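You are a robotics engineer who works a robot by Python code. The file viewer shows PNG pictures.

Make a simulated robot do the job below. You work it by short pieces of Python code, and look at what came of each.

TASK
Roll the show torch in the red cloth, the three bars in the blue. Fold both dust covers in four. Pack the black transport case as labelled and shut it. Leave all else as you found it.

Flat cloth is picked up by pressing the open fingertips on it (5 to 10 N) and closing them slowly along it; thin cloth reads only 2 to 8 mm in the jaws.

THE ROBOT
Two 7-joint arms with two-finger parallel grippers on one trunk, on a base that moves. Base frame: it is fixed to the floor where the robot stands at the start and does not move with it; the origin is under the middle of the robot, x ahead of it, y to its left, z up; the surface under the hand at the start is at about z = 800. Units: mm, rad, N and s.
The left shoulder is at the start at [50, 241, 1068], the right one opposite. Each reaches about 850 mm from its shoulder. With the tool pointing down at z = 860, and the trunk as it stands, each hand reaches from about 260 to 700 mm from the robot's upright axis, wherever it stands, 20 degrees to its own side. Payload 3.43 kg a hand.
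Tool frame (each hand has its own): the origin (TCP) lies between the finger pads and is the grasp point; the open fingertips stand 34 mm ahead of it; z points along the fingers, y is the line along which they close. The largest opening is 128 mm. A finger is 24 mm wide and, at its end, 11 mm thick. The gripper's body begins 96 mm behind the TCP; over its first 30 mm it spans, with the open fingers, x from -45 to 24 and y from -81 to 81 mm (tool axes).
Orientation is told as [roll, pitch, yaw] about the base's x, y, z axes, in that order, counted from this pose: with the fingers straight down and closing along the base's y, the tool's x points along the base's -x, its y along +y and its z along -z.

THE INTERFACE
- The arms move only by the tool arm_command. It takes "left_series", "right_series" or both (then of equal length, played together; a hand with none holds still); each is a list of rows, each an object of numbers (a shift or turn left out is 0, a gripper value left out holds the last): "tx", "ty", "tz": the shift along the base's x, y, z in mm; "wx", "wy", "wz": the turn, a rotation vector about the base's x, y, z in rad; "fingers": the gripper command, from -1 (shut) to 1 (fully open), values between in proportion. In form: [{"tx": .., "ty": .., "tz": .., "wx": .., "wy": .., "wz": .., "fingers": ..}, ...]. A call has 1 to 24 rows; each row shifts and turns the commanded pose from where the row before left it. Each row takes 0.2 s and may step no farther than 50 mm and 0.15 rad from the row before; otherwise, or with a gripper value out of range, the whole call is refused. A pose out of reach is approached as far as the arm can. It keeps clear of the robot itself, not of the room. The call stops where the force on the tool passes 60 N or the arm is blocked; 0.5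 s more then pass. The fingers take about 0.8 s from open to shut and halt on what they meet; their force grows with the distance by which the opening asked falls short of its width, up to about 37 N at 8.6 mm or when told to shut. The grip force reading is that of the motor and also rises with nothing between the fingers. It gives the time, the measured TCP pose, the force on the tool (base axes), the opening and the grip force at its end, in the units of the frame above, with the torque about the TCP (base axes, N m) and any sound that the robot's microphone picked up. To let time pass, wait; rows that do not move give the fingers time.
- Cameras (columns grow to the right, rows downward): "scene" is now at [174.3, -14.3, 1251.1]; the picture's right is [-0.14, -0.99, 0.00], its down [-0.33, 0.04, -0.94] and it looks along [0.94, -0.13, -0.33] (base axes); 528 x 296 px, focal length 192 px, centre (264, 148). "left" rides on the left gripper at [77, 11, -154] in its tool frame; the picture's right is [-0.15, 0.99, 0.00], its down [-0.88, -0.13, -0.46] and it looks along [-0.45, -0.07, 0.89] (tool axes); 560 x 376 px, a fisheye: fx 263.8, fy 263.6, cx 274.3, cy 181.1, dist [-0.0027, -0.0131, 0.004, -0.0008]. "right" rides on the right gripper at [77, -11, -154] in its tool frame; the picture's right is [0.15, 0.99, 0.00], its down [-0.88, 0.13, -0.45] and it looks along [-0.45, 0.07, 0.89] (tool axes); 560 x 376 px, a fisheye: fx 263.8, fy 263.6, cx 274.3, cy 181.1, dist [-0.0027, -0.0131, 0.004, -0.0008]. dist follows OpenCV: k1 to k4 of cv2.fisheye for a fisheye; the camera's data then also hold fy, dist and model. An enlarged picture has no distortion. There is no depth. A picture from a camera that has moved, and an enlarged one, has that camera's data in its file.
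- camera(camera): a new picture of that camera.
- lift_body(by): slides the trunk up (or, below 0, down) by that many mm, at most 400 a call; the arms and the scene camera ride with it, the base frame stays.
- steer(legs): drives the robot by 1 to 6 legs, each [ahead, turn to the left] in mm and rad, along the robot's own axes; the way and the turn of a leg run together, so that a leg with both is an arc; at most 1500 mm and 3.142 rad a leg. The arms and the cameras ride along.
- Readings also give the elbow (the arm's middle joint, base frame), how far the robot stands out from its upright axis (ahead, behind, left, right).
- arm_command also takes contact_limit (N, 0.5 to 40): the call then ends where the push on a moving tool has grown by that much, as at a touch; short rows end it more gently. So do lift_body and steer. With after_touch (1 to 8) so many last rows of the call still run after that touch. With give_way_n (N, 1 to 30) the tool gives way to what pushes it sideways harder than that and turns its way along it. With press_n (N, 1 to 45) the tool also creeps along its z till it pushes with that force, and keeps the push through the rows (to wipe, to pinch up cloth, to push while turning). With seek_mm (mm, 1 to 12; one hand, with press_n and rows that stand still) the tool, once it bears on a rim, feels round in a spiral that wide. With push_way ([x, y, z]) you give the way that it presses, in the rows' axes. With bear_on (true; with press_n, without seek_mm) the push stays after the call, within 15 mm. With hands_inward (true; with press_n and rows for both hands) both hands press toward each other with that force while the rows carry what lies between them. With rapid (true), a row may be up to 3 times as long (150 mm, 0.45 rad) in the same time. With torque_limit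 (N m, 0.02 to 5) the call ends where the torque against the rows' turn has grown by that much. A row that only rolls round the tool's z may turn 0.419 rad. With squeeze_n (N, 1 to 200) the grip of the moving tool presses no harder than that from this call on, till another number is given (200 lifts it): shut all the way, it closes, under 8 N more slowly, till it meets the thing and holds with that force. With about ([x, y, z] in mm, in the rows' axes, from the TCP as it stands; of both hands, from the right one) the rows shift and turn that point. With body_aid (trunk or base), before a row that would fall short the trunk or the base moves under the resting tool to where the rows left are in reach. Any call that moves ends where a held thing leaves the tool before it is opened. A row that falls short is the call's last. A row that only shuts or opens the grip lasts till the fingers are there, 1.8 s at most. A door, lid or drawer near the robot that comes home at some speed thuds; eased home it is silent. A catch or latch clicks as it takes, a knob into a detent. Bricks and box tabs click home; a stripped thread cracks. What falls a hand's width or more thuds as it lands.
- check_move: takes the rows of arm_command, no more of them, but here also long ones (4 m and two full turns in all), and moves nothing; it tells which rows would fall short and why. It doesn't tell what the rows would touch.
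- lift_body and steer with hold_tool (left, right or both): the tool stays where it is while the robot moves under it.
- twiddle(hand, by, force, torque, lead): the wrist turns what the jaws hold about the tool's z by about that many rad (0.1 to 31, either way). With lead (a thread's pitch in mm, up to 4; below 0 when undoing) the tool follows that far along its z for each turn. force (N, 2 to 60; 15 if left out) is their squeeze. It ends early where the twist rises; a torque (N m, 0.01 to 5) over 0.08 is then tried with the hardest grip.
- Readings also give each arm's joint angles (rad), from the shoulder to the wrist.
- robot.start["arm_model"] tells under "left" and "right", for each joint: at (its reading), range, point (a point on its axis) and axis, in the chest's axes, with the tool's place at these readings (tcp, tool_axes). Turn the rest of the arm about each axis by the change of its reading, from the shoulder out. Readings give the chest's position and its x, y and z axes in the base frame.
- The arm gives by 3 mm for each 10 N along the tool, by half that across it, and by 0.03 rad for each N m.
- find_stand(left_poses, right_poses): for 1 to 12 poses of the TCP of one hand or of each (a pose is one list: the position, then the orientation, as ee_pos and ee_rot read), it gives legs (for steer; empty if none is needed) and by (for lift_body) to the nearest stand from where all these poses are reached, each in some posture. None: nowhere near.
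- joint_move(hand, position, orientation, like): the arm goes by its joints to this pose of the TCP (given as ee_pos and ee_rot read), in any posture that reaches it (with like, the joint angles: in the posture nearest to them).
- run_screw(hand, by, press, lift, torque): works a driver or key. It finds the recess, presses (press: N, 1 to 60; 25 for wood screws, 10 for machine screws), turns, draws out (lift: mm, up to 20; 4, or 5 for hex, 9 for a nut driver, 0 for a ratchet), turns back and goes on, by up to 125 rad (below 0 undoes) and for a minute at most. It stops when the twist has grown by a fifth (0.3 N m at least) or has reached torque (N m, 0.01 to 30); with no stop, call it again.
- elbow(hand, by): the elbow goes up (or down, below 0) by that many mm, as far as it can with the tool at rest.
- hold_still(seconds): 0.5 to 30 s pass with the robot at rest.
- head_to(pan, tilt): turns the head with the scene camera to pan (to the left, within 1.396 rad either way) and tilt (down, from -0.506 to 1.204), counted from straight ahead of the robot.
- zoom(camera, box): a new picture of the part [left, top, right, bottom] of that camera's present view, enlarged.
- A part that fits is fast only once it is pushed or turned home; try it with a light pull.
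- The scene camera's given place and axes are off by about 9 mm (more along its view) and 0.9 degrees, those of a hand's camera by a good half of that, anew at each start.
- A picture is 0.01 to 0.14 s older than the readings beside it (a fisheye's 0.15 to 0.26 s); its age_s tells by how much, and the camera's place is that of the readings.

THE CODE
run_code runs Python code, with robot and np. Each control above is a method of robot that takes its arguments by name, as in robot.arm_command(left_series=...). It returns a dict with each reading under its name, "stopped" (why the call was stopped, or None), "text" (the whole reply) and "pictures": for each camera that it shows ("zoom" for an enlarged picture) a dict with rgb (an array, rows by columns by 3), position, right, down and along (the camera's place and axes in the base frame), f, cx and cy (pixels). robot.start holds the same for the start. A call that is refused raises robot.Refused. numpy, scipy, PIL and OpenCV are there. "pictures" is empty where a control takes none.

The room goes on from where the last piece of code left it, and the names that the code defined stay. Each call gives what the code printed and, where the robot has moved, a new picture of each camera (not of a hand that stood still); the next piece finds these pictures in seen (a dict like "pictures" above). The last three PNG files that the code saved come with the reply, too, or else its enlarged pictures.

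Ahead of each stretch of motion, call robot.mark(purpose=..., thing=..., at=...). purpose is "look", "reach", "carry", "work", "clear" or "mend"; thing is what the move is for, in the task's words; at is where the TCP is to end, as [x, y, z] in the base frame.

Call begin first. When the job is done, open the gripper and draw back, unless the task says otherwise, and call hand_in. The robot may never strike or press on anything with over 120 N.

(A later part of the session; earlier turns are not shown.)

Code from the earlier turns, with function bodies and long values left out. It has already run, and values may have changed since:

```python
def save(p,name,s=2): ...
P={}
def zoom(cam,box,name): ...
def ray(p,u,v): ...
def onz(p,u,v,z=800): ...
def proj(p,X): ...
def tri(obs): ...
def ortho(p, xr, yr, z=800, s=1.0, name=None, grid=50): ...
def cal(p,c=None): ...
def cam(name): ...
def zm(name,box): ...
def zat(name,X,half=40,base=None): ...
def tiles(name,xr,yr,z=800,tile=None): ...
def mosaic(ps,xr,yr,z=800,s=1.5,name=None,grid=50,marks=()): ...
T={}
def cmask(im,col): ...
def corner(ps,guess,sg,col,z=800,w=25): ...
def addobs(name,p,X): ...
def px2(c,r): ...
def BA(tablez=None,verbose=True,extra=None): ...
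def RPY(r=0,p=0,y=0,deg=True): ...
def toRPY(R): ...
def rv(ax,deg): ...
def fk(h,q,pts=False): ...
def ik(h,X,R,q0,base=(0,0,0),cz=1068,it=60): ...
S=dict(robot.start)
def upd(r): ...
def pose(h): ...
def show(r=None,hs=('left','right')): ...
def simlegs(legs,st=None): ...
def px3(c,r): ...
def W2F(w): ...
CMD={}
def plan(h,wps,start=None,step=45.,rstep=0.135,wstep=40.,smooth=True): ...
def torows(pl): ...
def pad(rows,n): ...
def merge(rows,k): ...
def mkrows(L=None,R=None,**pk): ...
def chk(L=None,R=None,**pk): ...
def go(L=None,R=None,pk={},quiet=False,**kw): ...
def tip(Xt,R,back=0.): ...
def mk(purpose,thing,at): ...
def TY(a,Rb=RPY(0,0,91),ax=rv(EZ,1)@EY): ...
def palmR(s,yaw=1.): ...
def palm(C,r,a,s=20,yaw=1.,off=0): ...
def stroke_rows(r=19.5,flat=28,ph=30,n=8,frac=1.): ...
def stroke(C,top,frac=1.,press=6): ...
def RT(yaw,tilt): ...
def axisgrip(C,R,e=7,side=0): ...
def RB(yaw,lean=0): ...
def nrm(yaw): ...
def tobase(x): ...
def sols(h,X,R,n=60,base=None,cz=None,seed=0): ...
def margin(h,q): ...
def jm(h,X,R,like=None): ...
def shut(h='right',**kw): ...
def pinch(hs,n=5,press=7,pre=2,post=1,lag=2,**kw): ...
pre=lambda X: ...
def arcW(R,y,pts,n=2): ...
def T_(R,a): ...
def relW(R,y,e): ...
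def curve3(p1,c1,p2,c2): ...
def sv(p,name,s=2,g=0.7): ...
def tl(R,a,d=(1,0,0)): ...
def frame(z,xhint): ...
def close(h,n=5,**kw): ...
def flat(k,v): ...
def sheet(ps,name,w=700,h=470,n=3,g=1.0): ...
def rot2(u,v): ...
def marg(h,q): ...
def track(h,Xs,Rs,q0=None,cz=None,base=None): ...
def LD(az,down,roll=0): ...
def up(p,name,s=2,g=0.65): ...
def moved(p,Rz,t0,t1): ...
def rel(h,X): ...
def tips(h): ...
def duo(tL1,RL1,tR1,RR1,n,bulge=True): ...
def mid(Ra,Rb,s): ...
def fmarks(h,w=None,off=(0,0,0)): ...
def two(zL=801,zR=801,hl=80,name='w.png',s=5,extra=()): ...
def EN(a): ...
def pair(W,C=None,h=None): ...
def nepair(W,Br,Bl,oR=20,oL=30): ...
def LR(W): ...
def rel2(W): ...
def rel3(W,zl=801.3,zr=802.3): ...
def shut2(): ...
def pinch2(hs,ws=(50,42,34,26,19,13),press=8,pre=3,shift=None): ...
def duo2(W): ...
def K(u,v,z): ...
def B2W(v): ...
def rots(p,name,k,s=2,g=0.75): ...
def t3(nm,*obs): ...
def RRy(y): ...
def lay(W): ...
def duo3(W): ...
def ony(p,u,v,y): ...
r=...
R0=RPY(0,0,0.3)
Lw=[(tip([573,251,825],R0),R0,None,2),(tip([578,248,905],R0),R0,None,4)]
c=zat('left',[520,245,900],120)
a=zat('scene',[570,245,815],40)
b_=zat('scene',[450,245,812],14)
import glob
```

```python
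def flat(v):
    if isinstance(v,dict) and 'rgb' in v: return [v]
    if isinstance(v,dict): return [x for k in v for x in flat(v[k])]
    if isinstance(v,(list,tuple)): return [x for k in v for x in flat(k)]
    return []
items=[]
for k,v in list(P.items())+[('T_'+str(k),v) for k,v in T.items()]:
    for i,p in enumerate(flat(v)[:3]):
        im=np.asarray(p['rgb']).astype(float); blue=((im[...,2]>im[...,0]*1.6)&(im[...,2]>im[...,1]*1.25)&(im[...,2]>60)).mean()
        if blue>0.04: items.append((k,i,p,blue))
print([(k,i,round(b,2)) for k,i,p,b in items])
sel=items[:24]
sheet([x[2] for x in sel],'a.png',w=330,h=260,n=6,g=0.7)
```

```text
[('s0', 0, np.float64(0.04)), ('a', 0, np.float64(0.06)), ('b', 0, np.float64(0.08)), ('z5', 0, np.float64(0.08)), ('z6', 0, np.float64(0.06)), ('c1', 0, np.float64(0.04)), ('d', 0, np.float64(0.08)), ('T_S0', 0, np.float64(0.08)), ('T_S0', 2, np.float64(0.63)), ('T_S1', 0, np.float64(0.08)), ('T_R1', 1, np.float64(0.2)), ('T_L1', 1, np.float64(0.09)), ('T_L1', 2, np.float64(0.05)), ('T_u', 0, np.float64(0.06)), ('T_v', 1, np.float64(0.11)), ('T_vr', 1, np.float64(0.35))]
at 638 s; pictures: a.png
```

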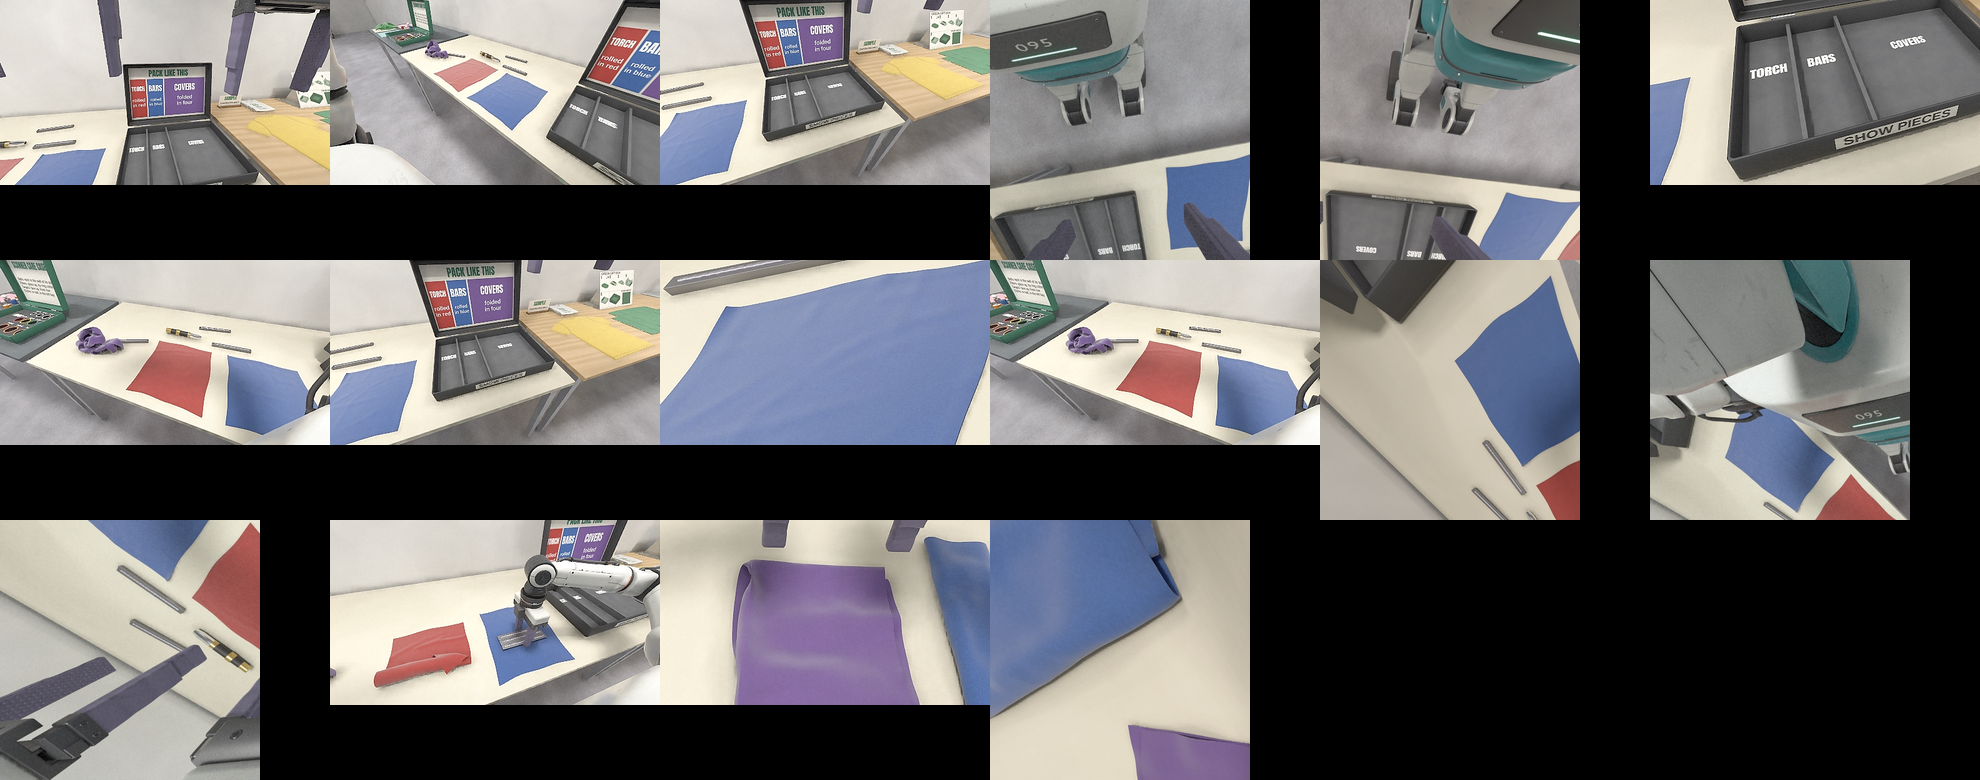

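```python
cand=[]
for k,v in list(P.items())+[('T_'+str(k),v) for k,v in T.items()]:
    for i,p in enumerate(flat(v)):
        if 'position' not in p: continue
        try:
            q=cal(p) if 'cam' in p else p
            for X in ([760,440,806],[610,250,806]):
                uv=proj(q,X); H,W=p['rgb'].shape[:2]
                if np.isfinite(uv).all() and 0.15*W<uv[0]<0.85*W and 0.15*H<uv[1]<0.85*H:
                    cand.append((p['f']/np.linalg.norm(np.array(p['position'])-X),k,i,p)); break
        except Exception as ex: pass
cand.sort(key=lambda x:-x[0]); print([(round(c[0],2),c[1],c[2]) for c in cand[:12]])
sheet([c[3] for c in cand[:9]],'a.png',w=660,h=480,n=3,g=0.7)
```

```text
[(np.float64(2.21), 'T_t', 4), (np.float64(1.22), 'z2', 0), (np.float64(1.14), 'T_S1', 13), (np.float64(1.11), 'h1', 0), (np.float64(1.08), 'j8', 0), (np.float64(0.94), 'g2', 0), (np.float64(0.92), 'T_t', 0), (np.float64(0.9), 'T_L0', 6), (np.float64(0.9), 'g1', 0), (np.float64(0.65), 'j9', 0), (np.float64(0.54), 'i3', 0), (np.float64(0.52), 'T_vl', 0)]
at 638 s; pictures: a.png
```

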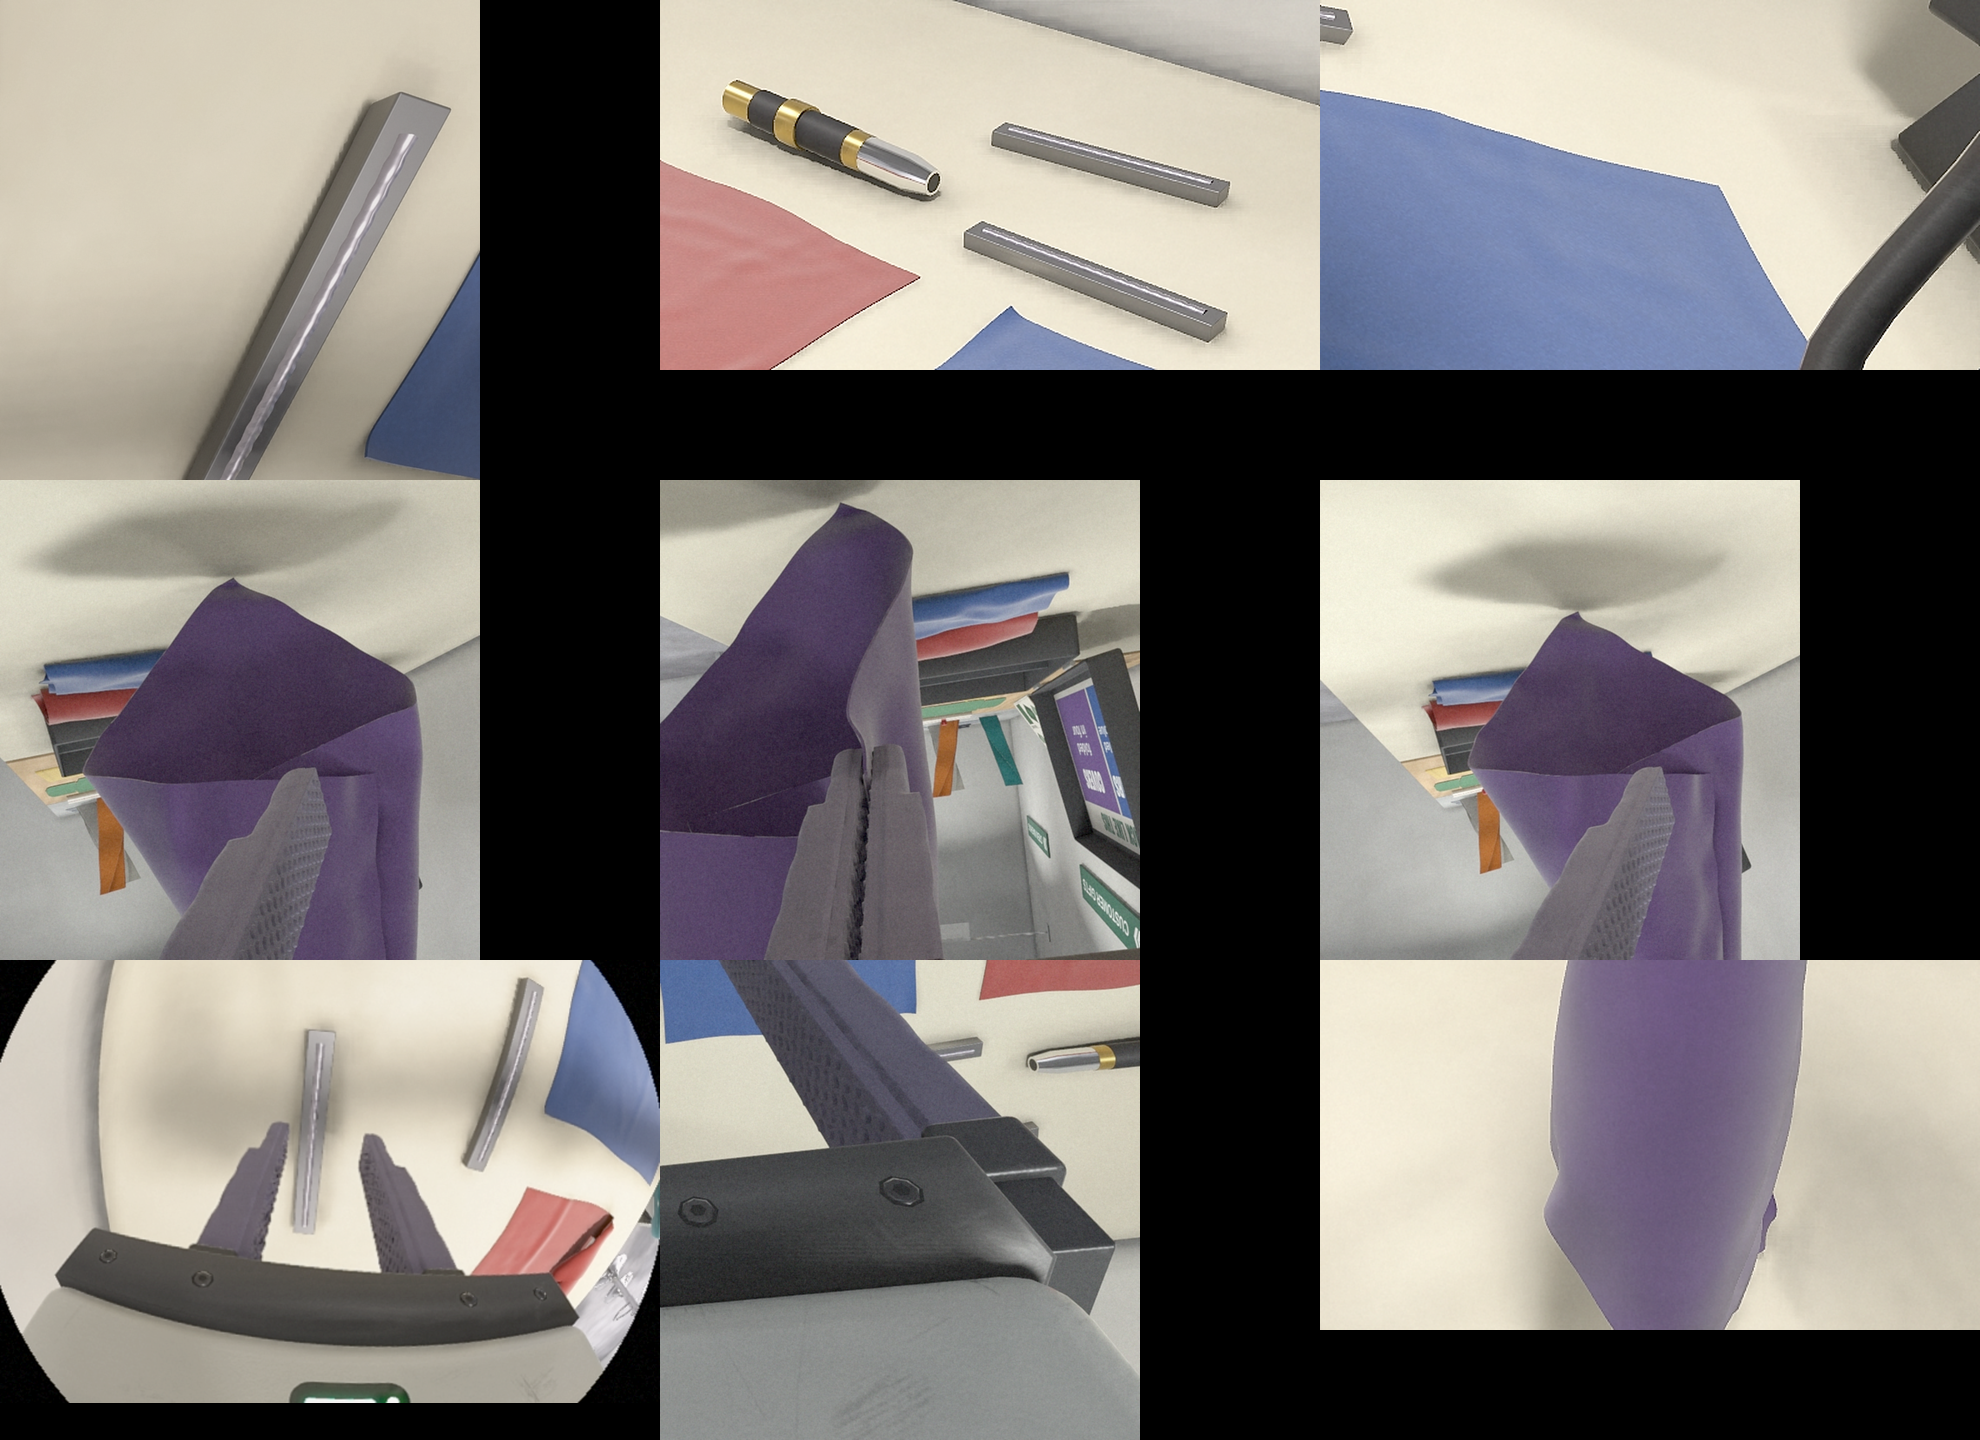

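```python
CMD['left']=0
Lw=[(tip([568,249,858],R0),R0,94,5),(tip([567,248.5,803],R0),R0,94,4)]
mk('mend','bars rolled in blue',Lw[-1][0]); go(Lw)
shut('left',squeeze_n=22)
r=upd(robot.arm_command(left_series=[dict(tz=3),dict(tz=6),dict(tz=9),dict(),dict()])); show(r,['left']); print(r.get('left_mean force'),S['left_torque'])
a=zat('scene',[570,245,830],42); c=zat('left',[520,245,830],120); sheet([a,c],'a.png',w=1056,h=800,n=2,g=0.6)
```

```text
> left joints allow a turn about the tool's z of: [3.316, -2.618]
left [567.3 248.5 837.1] rpy [0.  0.2 0.2] F [-0.9, 1.2, 1.3] w 94.2 g 0.1 q [ 1.45  1.14 -1.85  1.51  1.54 -1.18  0.36] el [301.0, 326.0, 1188.0]
t 640.0 base [115.7, -195.7, 0.031] chest z 1211.1
  > left joints allow a turn about the tool's z of: [3.316, -2.618]
left [567.3 249.1 837.1] rpy [0.4 0.1 0.2] F [0.6, 1.9, 1.0] w 64.6 g 19.2 q [ 1.45  1.14 -1.85  1.51  1.54 -1.18  0.37] el [301.0, 326.0, 1188.0]
t 641.6 base [115.6, -195.7, 0.031] chest z 1211.1
  > left joints allow a turn about the tool's z of: [3.316, -2.618]
left [567.7 248.7 854.3] rpy [0.  0.2 0.2] F [-0.6, 1.2, -10.7] w 64.6 g 19.5 q [ 1.48  1.16 -1.83  1.54  1.54 -1.23  0.36] el [297.0, 329.1, 1193.0]
t 643.0 base [115.6, -195.7, 0.031] chest z 1211.0
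[-0.66, 0.37, -10.8] [-0.26, -0.03, -0.1]
at 643 s; pictures: scene, left
```

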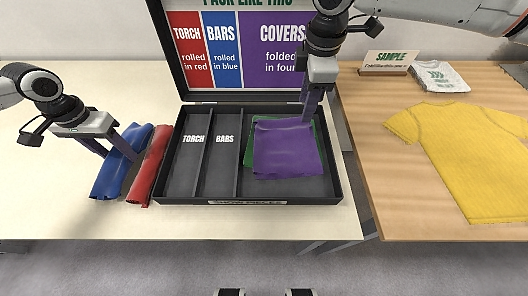

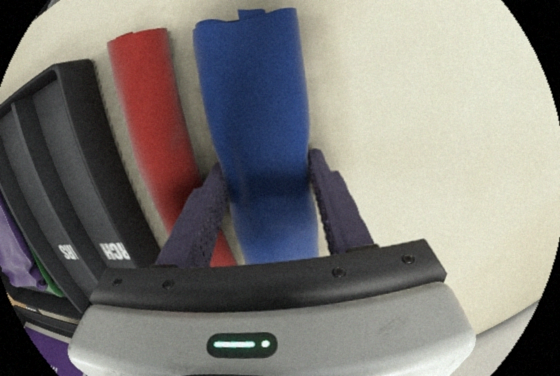

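```python
mk('carry','bars rolled in blue',[604,-47,850])
shut('left',squeeze_n=33)
Lw=[(tip([570,248,860],R0),R0,None,2),(tip([578,240,900],R0),R0,None,3)]
go(Lw)
a=zat('scene',[570,235,885],42); c=zat('left',[520,240,900],120); sheet([a,c],'a.png',w=980,h=760,n=2,g=0.6)
```

```text
> left joints allow a turn about the tool's z of: [3.316, -2.618]
left [567.5 249.4 854.5] rpy [ 0.  -0.2  0.2] F [-0.9, 0.9, -10.0] w 64.2 g 28.9 q [ 1.48  1.16 -1.83  1.54  1.54 -1.22  0.37] el [295.0, 330.0, 1193.0]
t 643.6 base [115.6, -195.7, 0.031] chest z 1211.0
  > left joints allow a turn about the tool's z of: [3.316, -2.618]
left [577.4 239.6 934.6] rpy [ 0.   0.  -0.2] F [-1.3, 0.1, -12.2] w 64.2 g 28.7 q [ 1.63  1.17 -1.78  1.58  1.59 -1.42  0.38] el [294.0, 331.0, 1216.0]
t 645.2 base [115.6, -195.7, 0.031] chest z 1211.6
at 646 s; pictures: scene, left, a.png
```

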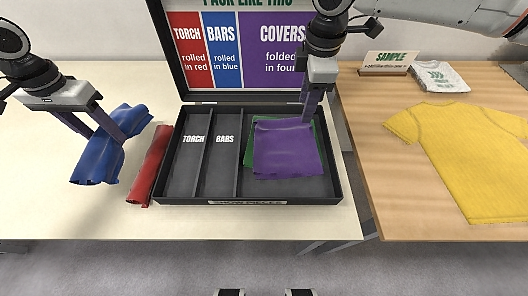

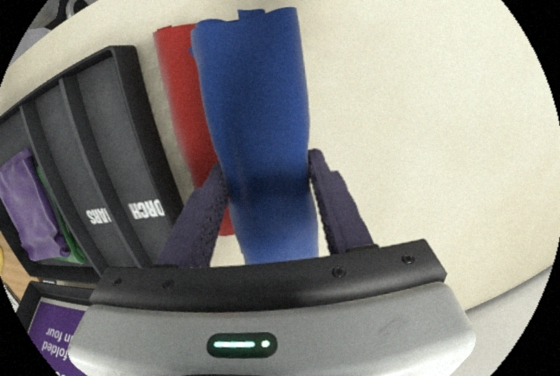

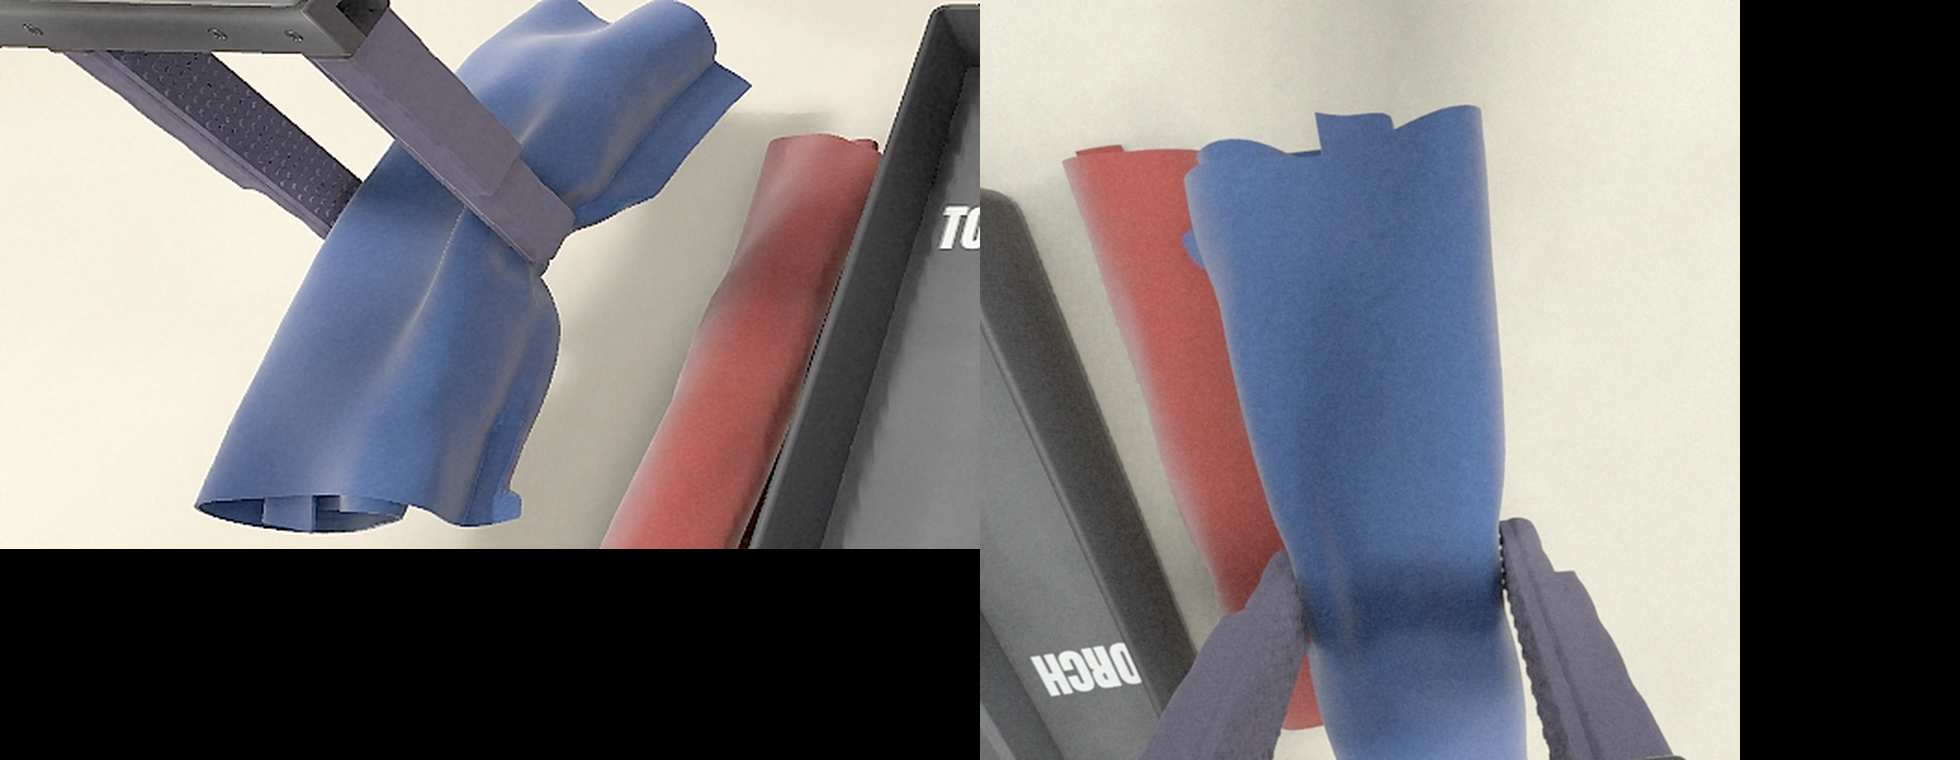

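```python
R1=RPY(0,0,1.4)
Lw=[(tip([590,165,888],R1),R1,None,3),(tip([594,70,872],R1),R1,None,4),(tip([594,10,858],R1),R1,None,3),(tip([594,-22,848],R1),R1,None,2)]
if chk(Lw+[(tip([594,-47,815],R1),R1,None)]):
    go(Lw)
    a=zat('scene',[594,-30,845],48); c=zat('left',[540,-40,845],125); sheet([a,c],'a.png',w=980,h=760,n=2,g=0.55)
```

```text
13 rows (x1): every row is in reach
  > left joints allow a turn about the tool's z of: [4.014, -1.92]
left [594.2 -23.2 881.7] rpy [0.4 0.1 1.3] F [-0.2, -0.9, -8.7] w 64.2 g 28.9 q [ 1.53  0.59 -1.81  1.63  1.52 -1.32  1.05] el [427.0, 212.0, 1195.0]
t 649.1 base [115.6, -195.6, 0.031] chest z 1210.7
at 650 s; pictures: scene, left, a.png
```

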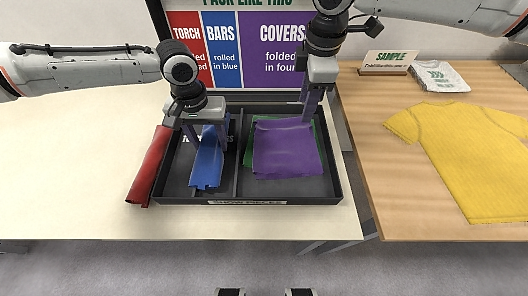

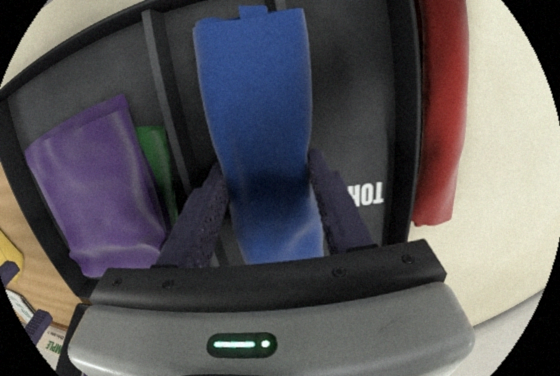

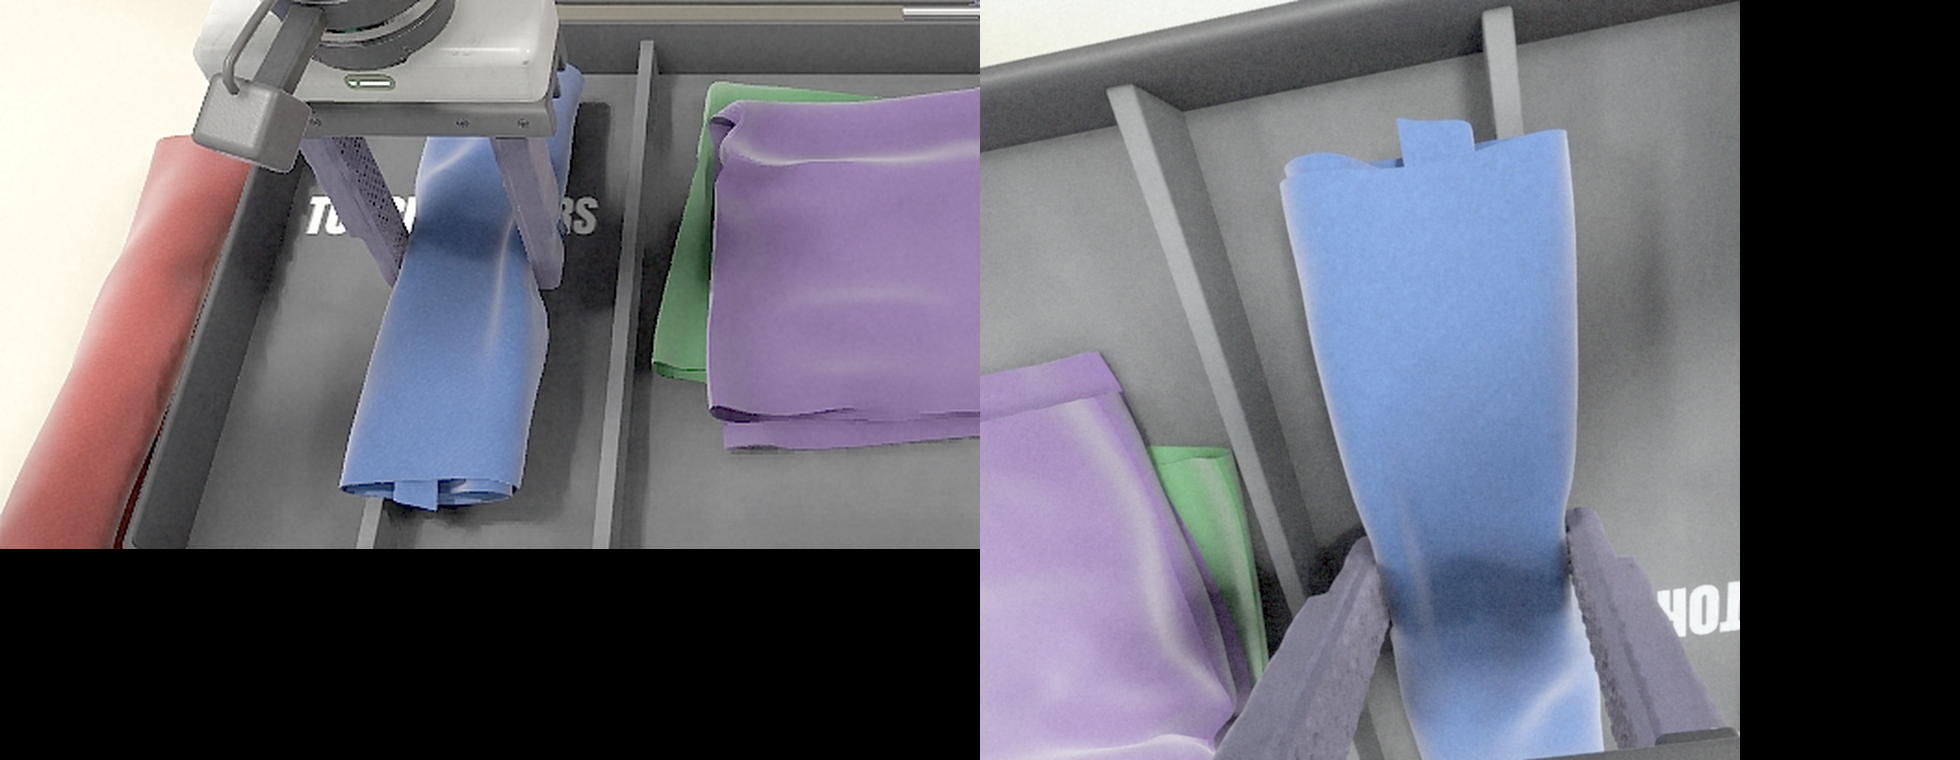

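```python
go([(tip([594,-42,846],R1),R1,None,2),(tip([594,-47.2,838],R1),R1,None,1)],quiet=True)
r=go([(tip([594,-47.2,812.5],R1),R1,None,4)],contact_limit=9)
print(tips('left'))
a=zat('scene',[594,-47,830],48); c=zat('left',[540,-47,830],125); sheet([a,c],'a.png',w=980,h=760,n=2,g=0.55)
```

```text
STOPPED: stopped in row 4 (left hand): the force on the tool changed by as much as was asked; the commanded pose now lies on the row's line, as far along as the tool got
  > left joints allow a turn about the tool's z of: [4.014, -1.92]
  > stopped in row 4 (left hand): the force on the tool changed by as much as was asked; the commanded pose now lies on the row's line, as far along as the tool got
left [593.8 -47.  850.9] rpy [-0.3 -0.2  1.4] F [-0.2, 1.6, -10.0] w 64.2 g 28.6 q [ 1.48  0.52 -1.83  1.59  1.48 -1.26  1.09] el [436.0, 194.0, 1179.0]
t 653.1 base [115.6, -195.7, 0.031] chest z 1210.7
[593.94020498 -47.16654658 816.900697  ]
at 653 s; pictures: scene, left, a.png
```

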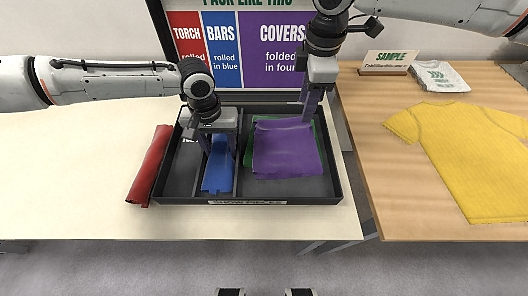

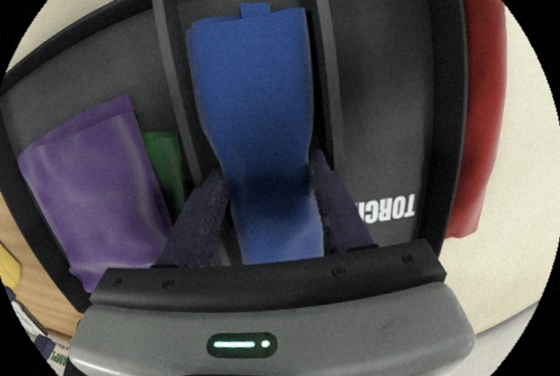

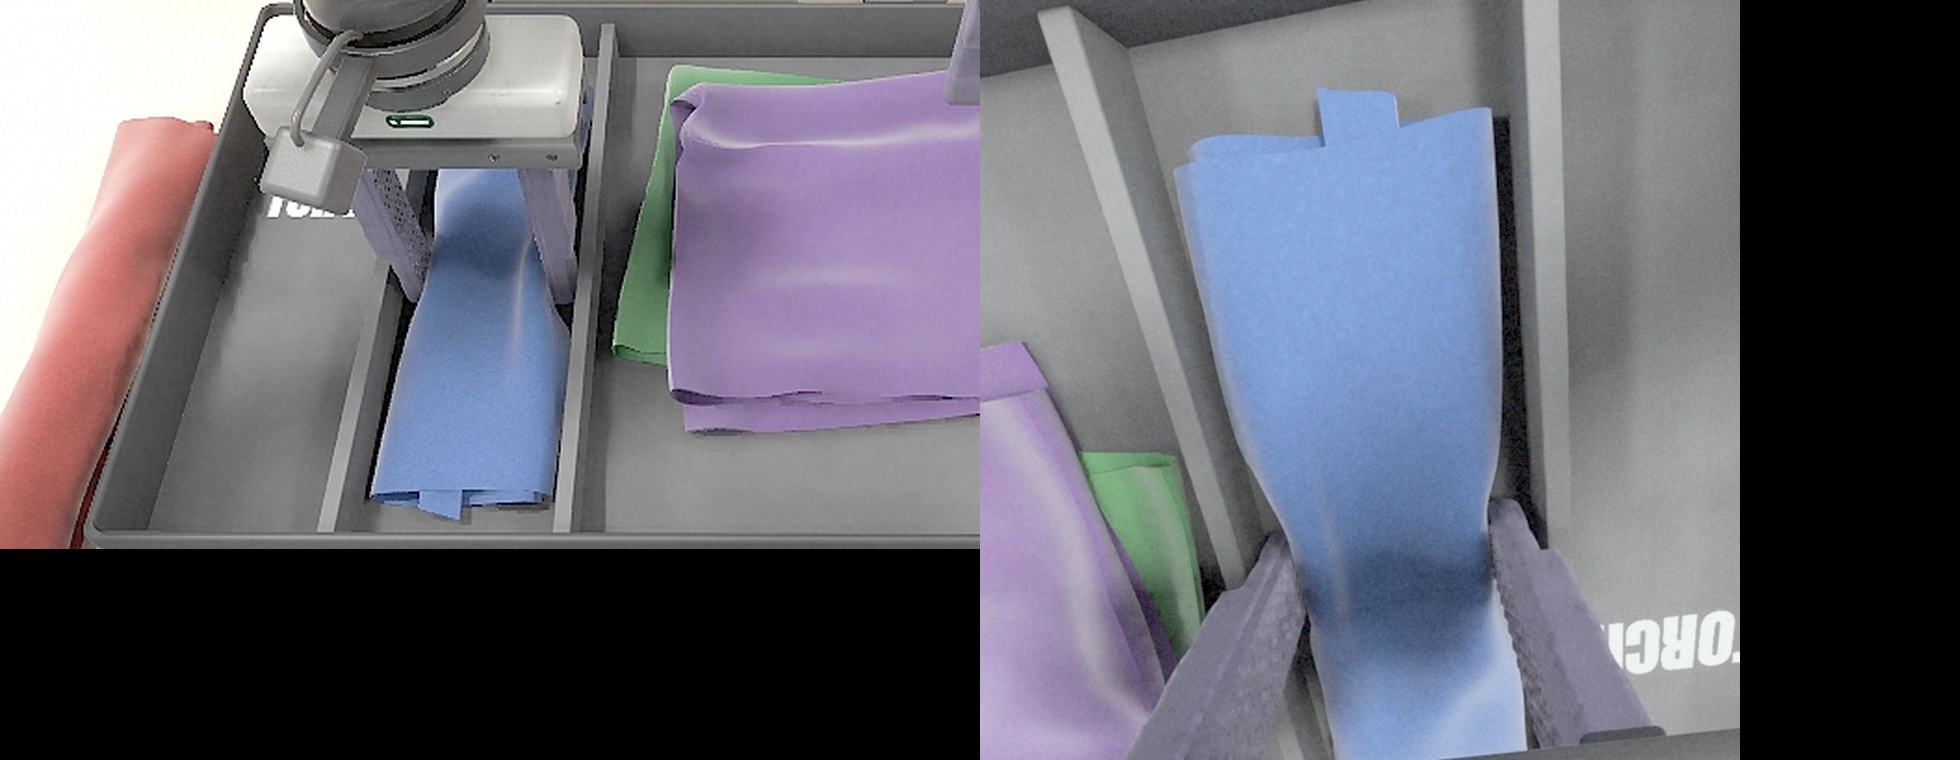

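```python
mk('clear','bars rolled in blue',tip([594,-47,885],R1))
r=upd(robot.arm_command(left_series=[dict(tz=-2),dict(fingers=W2F(71.5))],squeeze_n=200)); CMD['left']=71.5; show(r,['left'])
go([(tip([594,-47.2,846],R1),R1,71.5,3),(tip([594,-40,885],R1),R1,76,2)],quiet=True)
Rt=tl(RPY(0,0,0.5),14,(0,-1,0))
Lw=[(tip([582,80,900],mid(R1,Rt,.5)),mid(R1,Rt,.5),72,3),(tip([572,156,872],Rt),Rt,70,3)]
mk('reach','torch rolled in red',tip([572,156,813],Rt)); go(Lw)
mosaic(tiles('left',(400,760),(60,240),z=822),(400,760),(60,240),z=822,s=3,name='b.png',grid=20,marks=fmarks('left'))
a=zat('scene',[594,-47,830],44); sv(a,'a.png',s=2,g=0.55)
```

```text
> left joints allow a turn about the tool's z of: [4.014, -1.92]
left [593.3 -46.9 848.5] rpy [-0.3 -0.1  1.5] F [-0.5, 0.7, 0.5] w 71.4 g 0.1 q [ 1.47  0.52 -1.83  1.58  1.48 -1.26  1.09] el [436.0, 194.0, 1177.0]
t 654.7 base [115.6, -195.7, 0.031] chest z 1210.8
  > left joints allow a turn about the tool's z of: [3.316, -2.618]
left [572.  164.5 904.5] rpy [-14.    0.    0.3] F [0.4, -0.1, -1.5] w 70.3 g 0.0 q [ 1.49  1.15 -1.72  1.62  1.76 -1.26  0.39] el [298.0, 329.0, 1198.0]
t 658.1 base [115.6, -195.7, 0.031] chest z 1211.7
at 658 s; pictures: scene, left, b.png, a.png
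```

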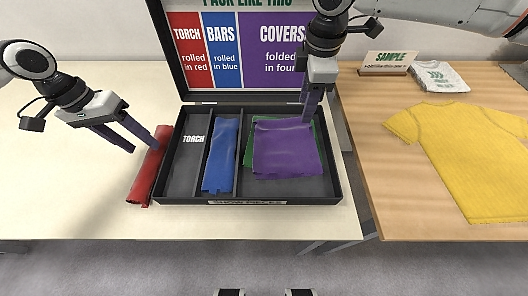

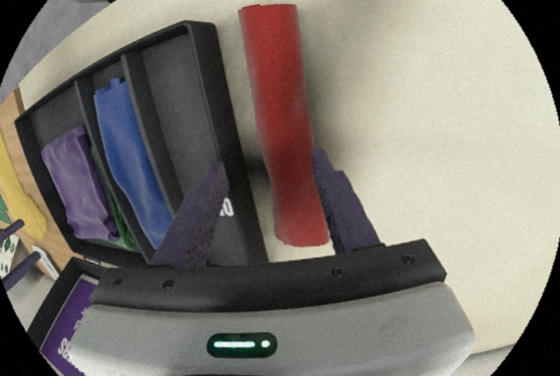

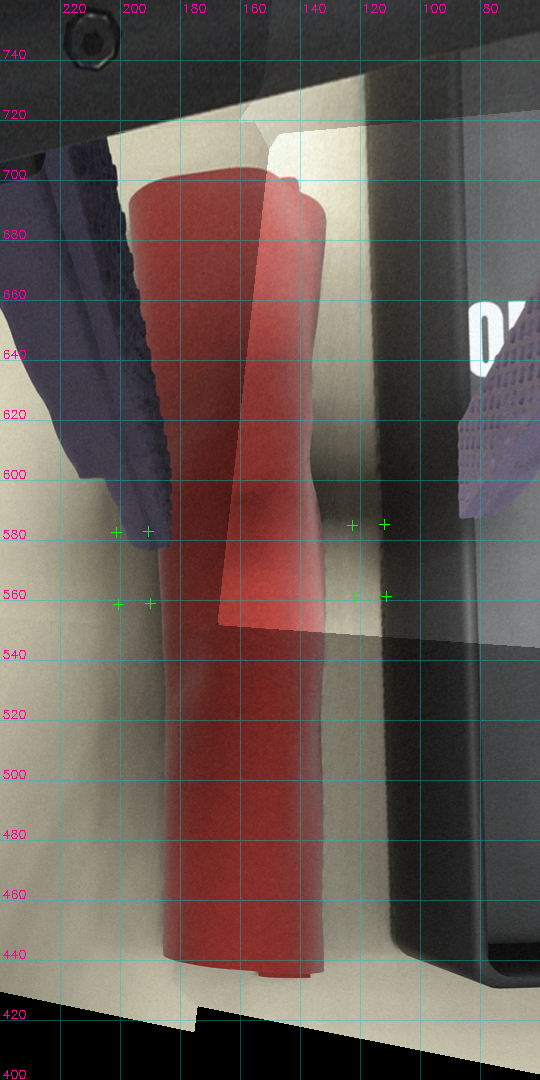

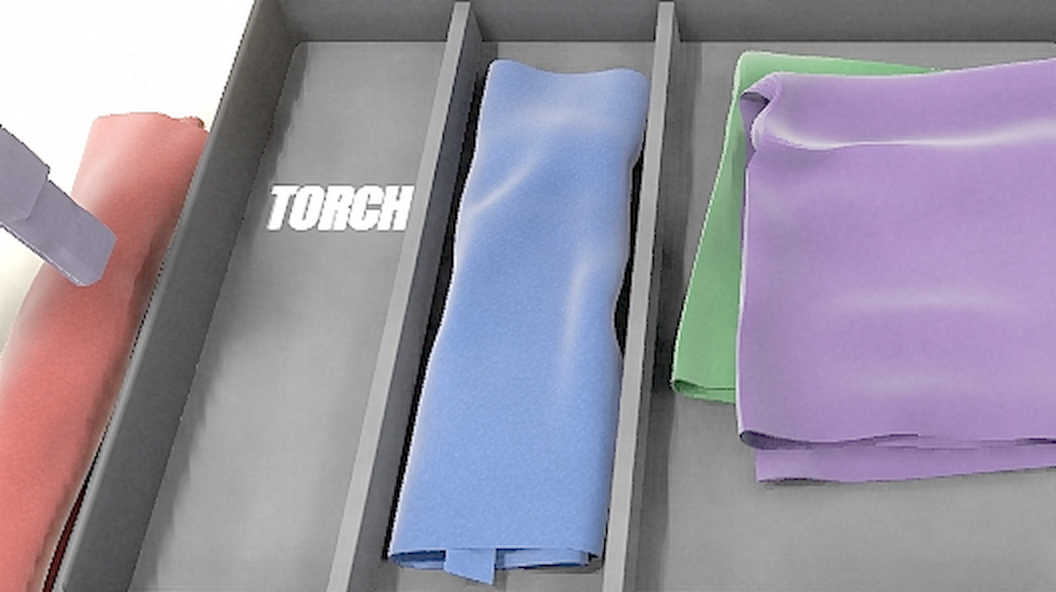

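```python
Lw=[(tip([572,158,840],Rt),Rt,70,2),(tip([572,158,813],Rt),Rt,70,2)]
go(Lw)
shut('left',squeeze_n=28)
mk('carry','torch rolled in red',[606,53,858])
R2=tl(RPY(0,0,0.5),8,(0,-1,0))
go([(tip([572,160,835],Rt),Rt,None,2),(tip([578,162,880],R2),R2,None,3)])
a=zat('scene',[575,160,880],42); c=zat('left',[520,160,885],120); sheet([a,c],'a.png',w=980,h=760,n=2,g=0.6)
```

```text
> left joints allow a turn about the tool's z of: [3.316, -2.618]
left [572.2 166.  845.9] rpy [-14.    0.    0.8] F [-0.5, 0.9, 1.3] w 70.3 g 0.1 q [ 1.37  1.11 -1.74  1.55  1.73 -1.13  0.35] el [307.0, 322.0, 1178.0]
t 659.2 base [115.6, -195.7, 0.031] chest z 1211.7
  > left joints allow a turn about the tool's z of: [3.316, -2.618]
left [572.  165.8 847. ] rpy [-13.9   0.    0.8] F [-0.6, 1.6, 3.9] w 38.4 g 26.1 q [ 1.37  1.11 -1.73  1.55  1.73 -1.13  0.35] el [307.0, 323.0, 1178.0]
t 660.9 base [115.6, -195.7, 0.031] chest z 1211.7
  > left joints allow a turn about the tool's z of: [3.491, -2.443]
left [578.1 166.9 913.9] rpy [-8.1  0.1  0.3] F [0.5, 1.1, -5.2] w 37.2 g 21.4 q [ 1.54  1.12 -1.73  1.64  1.67 -1.32  0.48] el [309.0, 323.0, 1204.0]
t 662.3 base [115.7, -195.7, 0.031] chest z 1211.3
at 663 s; pictures: scene, left, a.png
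```

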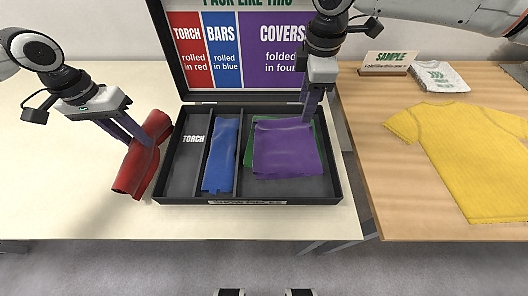

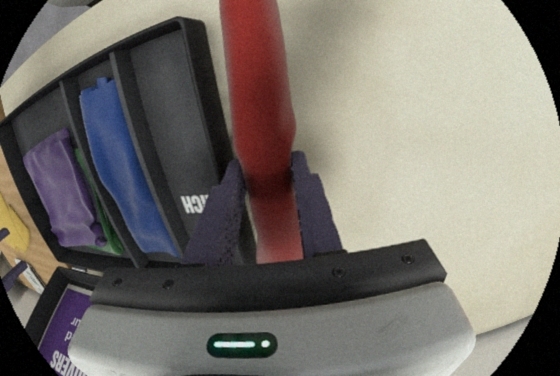

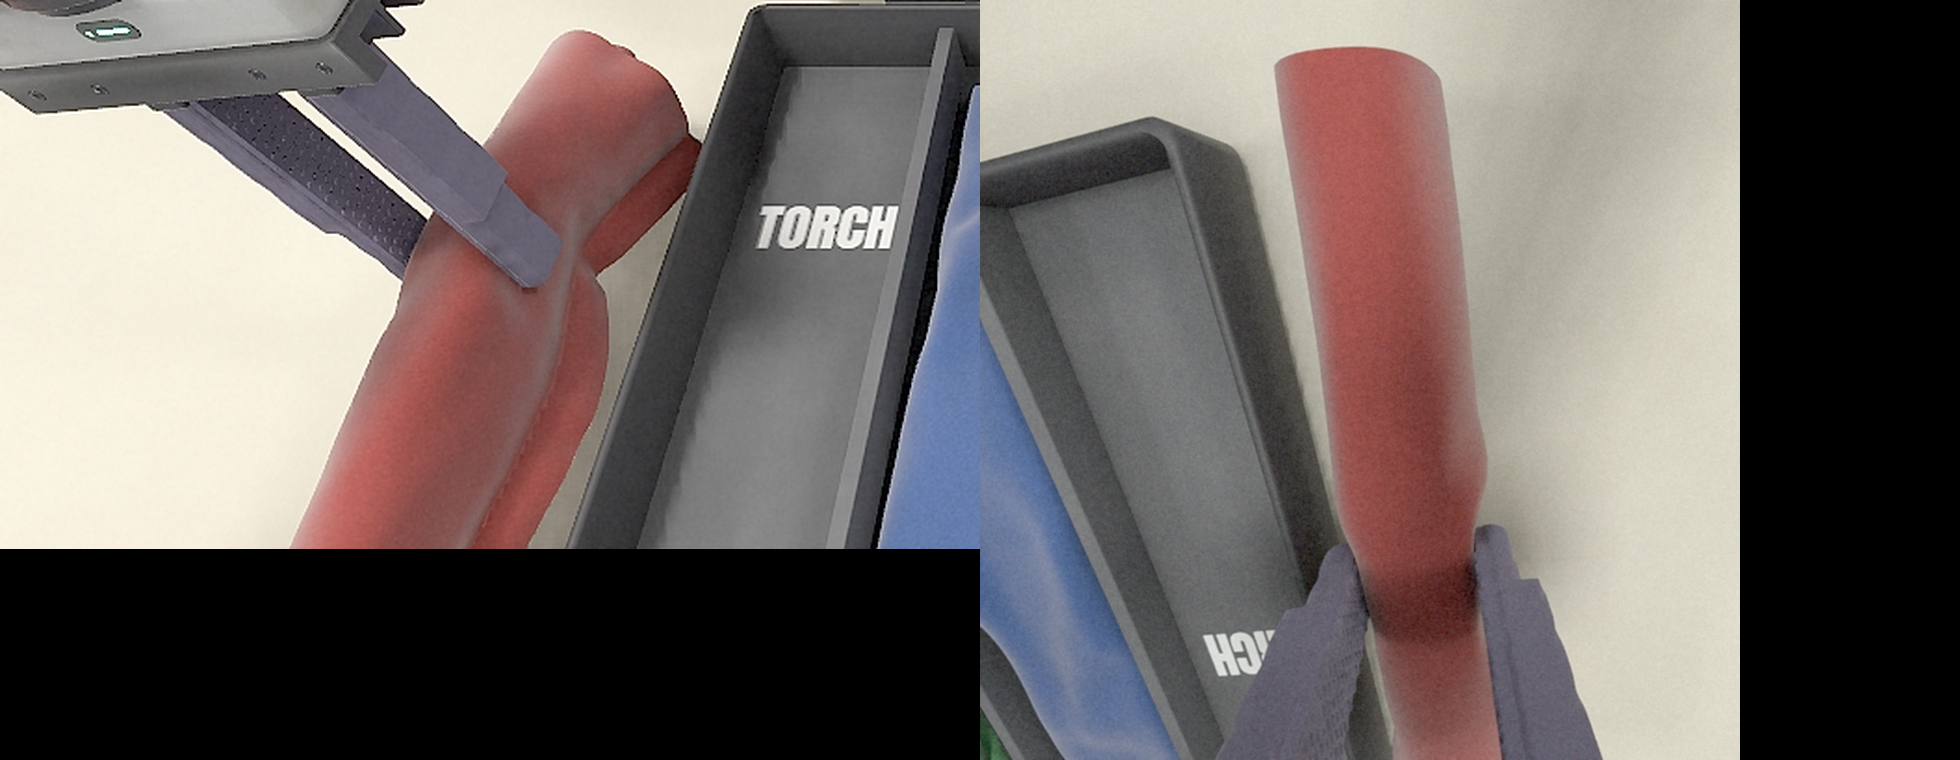

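```python
a=zm('scene',[80,95,200,210]); c=zm('left',[180,0,340,160]); d=zat('right',[575,160,870],60)
print(a['rgb'].shape,c['rgb'].shape)
sv(a,'a.png',s=3,g=0.6); sv(c,'c.png',s=1,g=0.6); sv(d,'b.png',s=1,g=0.6); print(S['left_torque'],S['left_force'])
```

```text
(296, 528, 3) (560, 560, 3)
[-0.26, -0.01, 0.02] [0.5, 1.1, -5.2]
at 664 s; pictures: a.png, c.png, b.png
```

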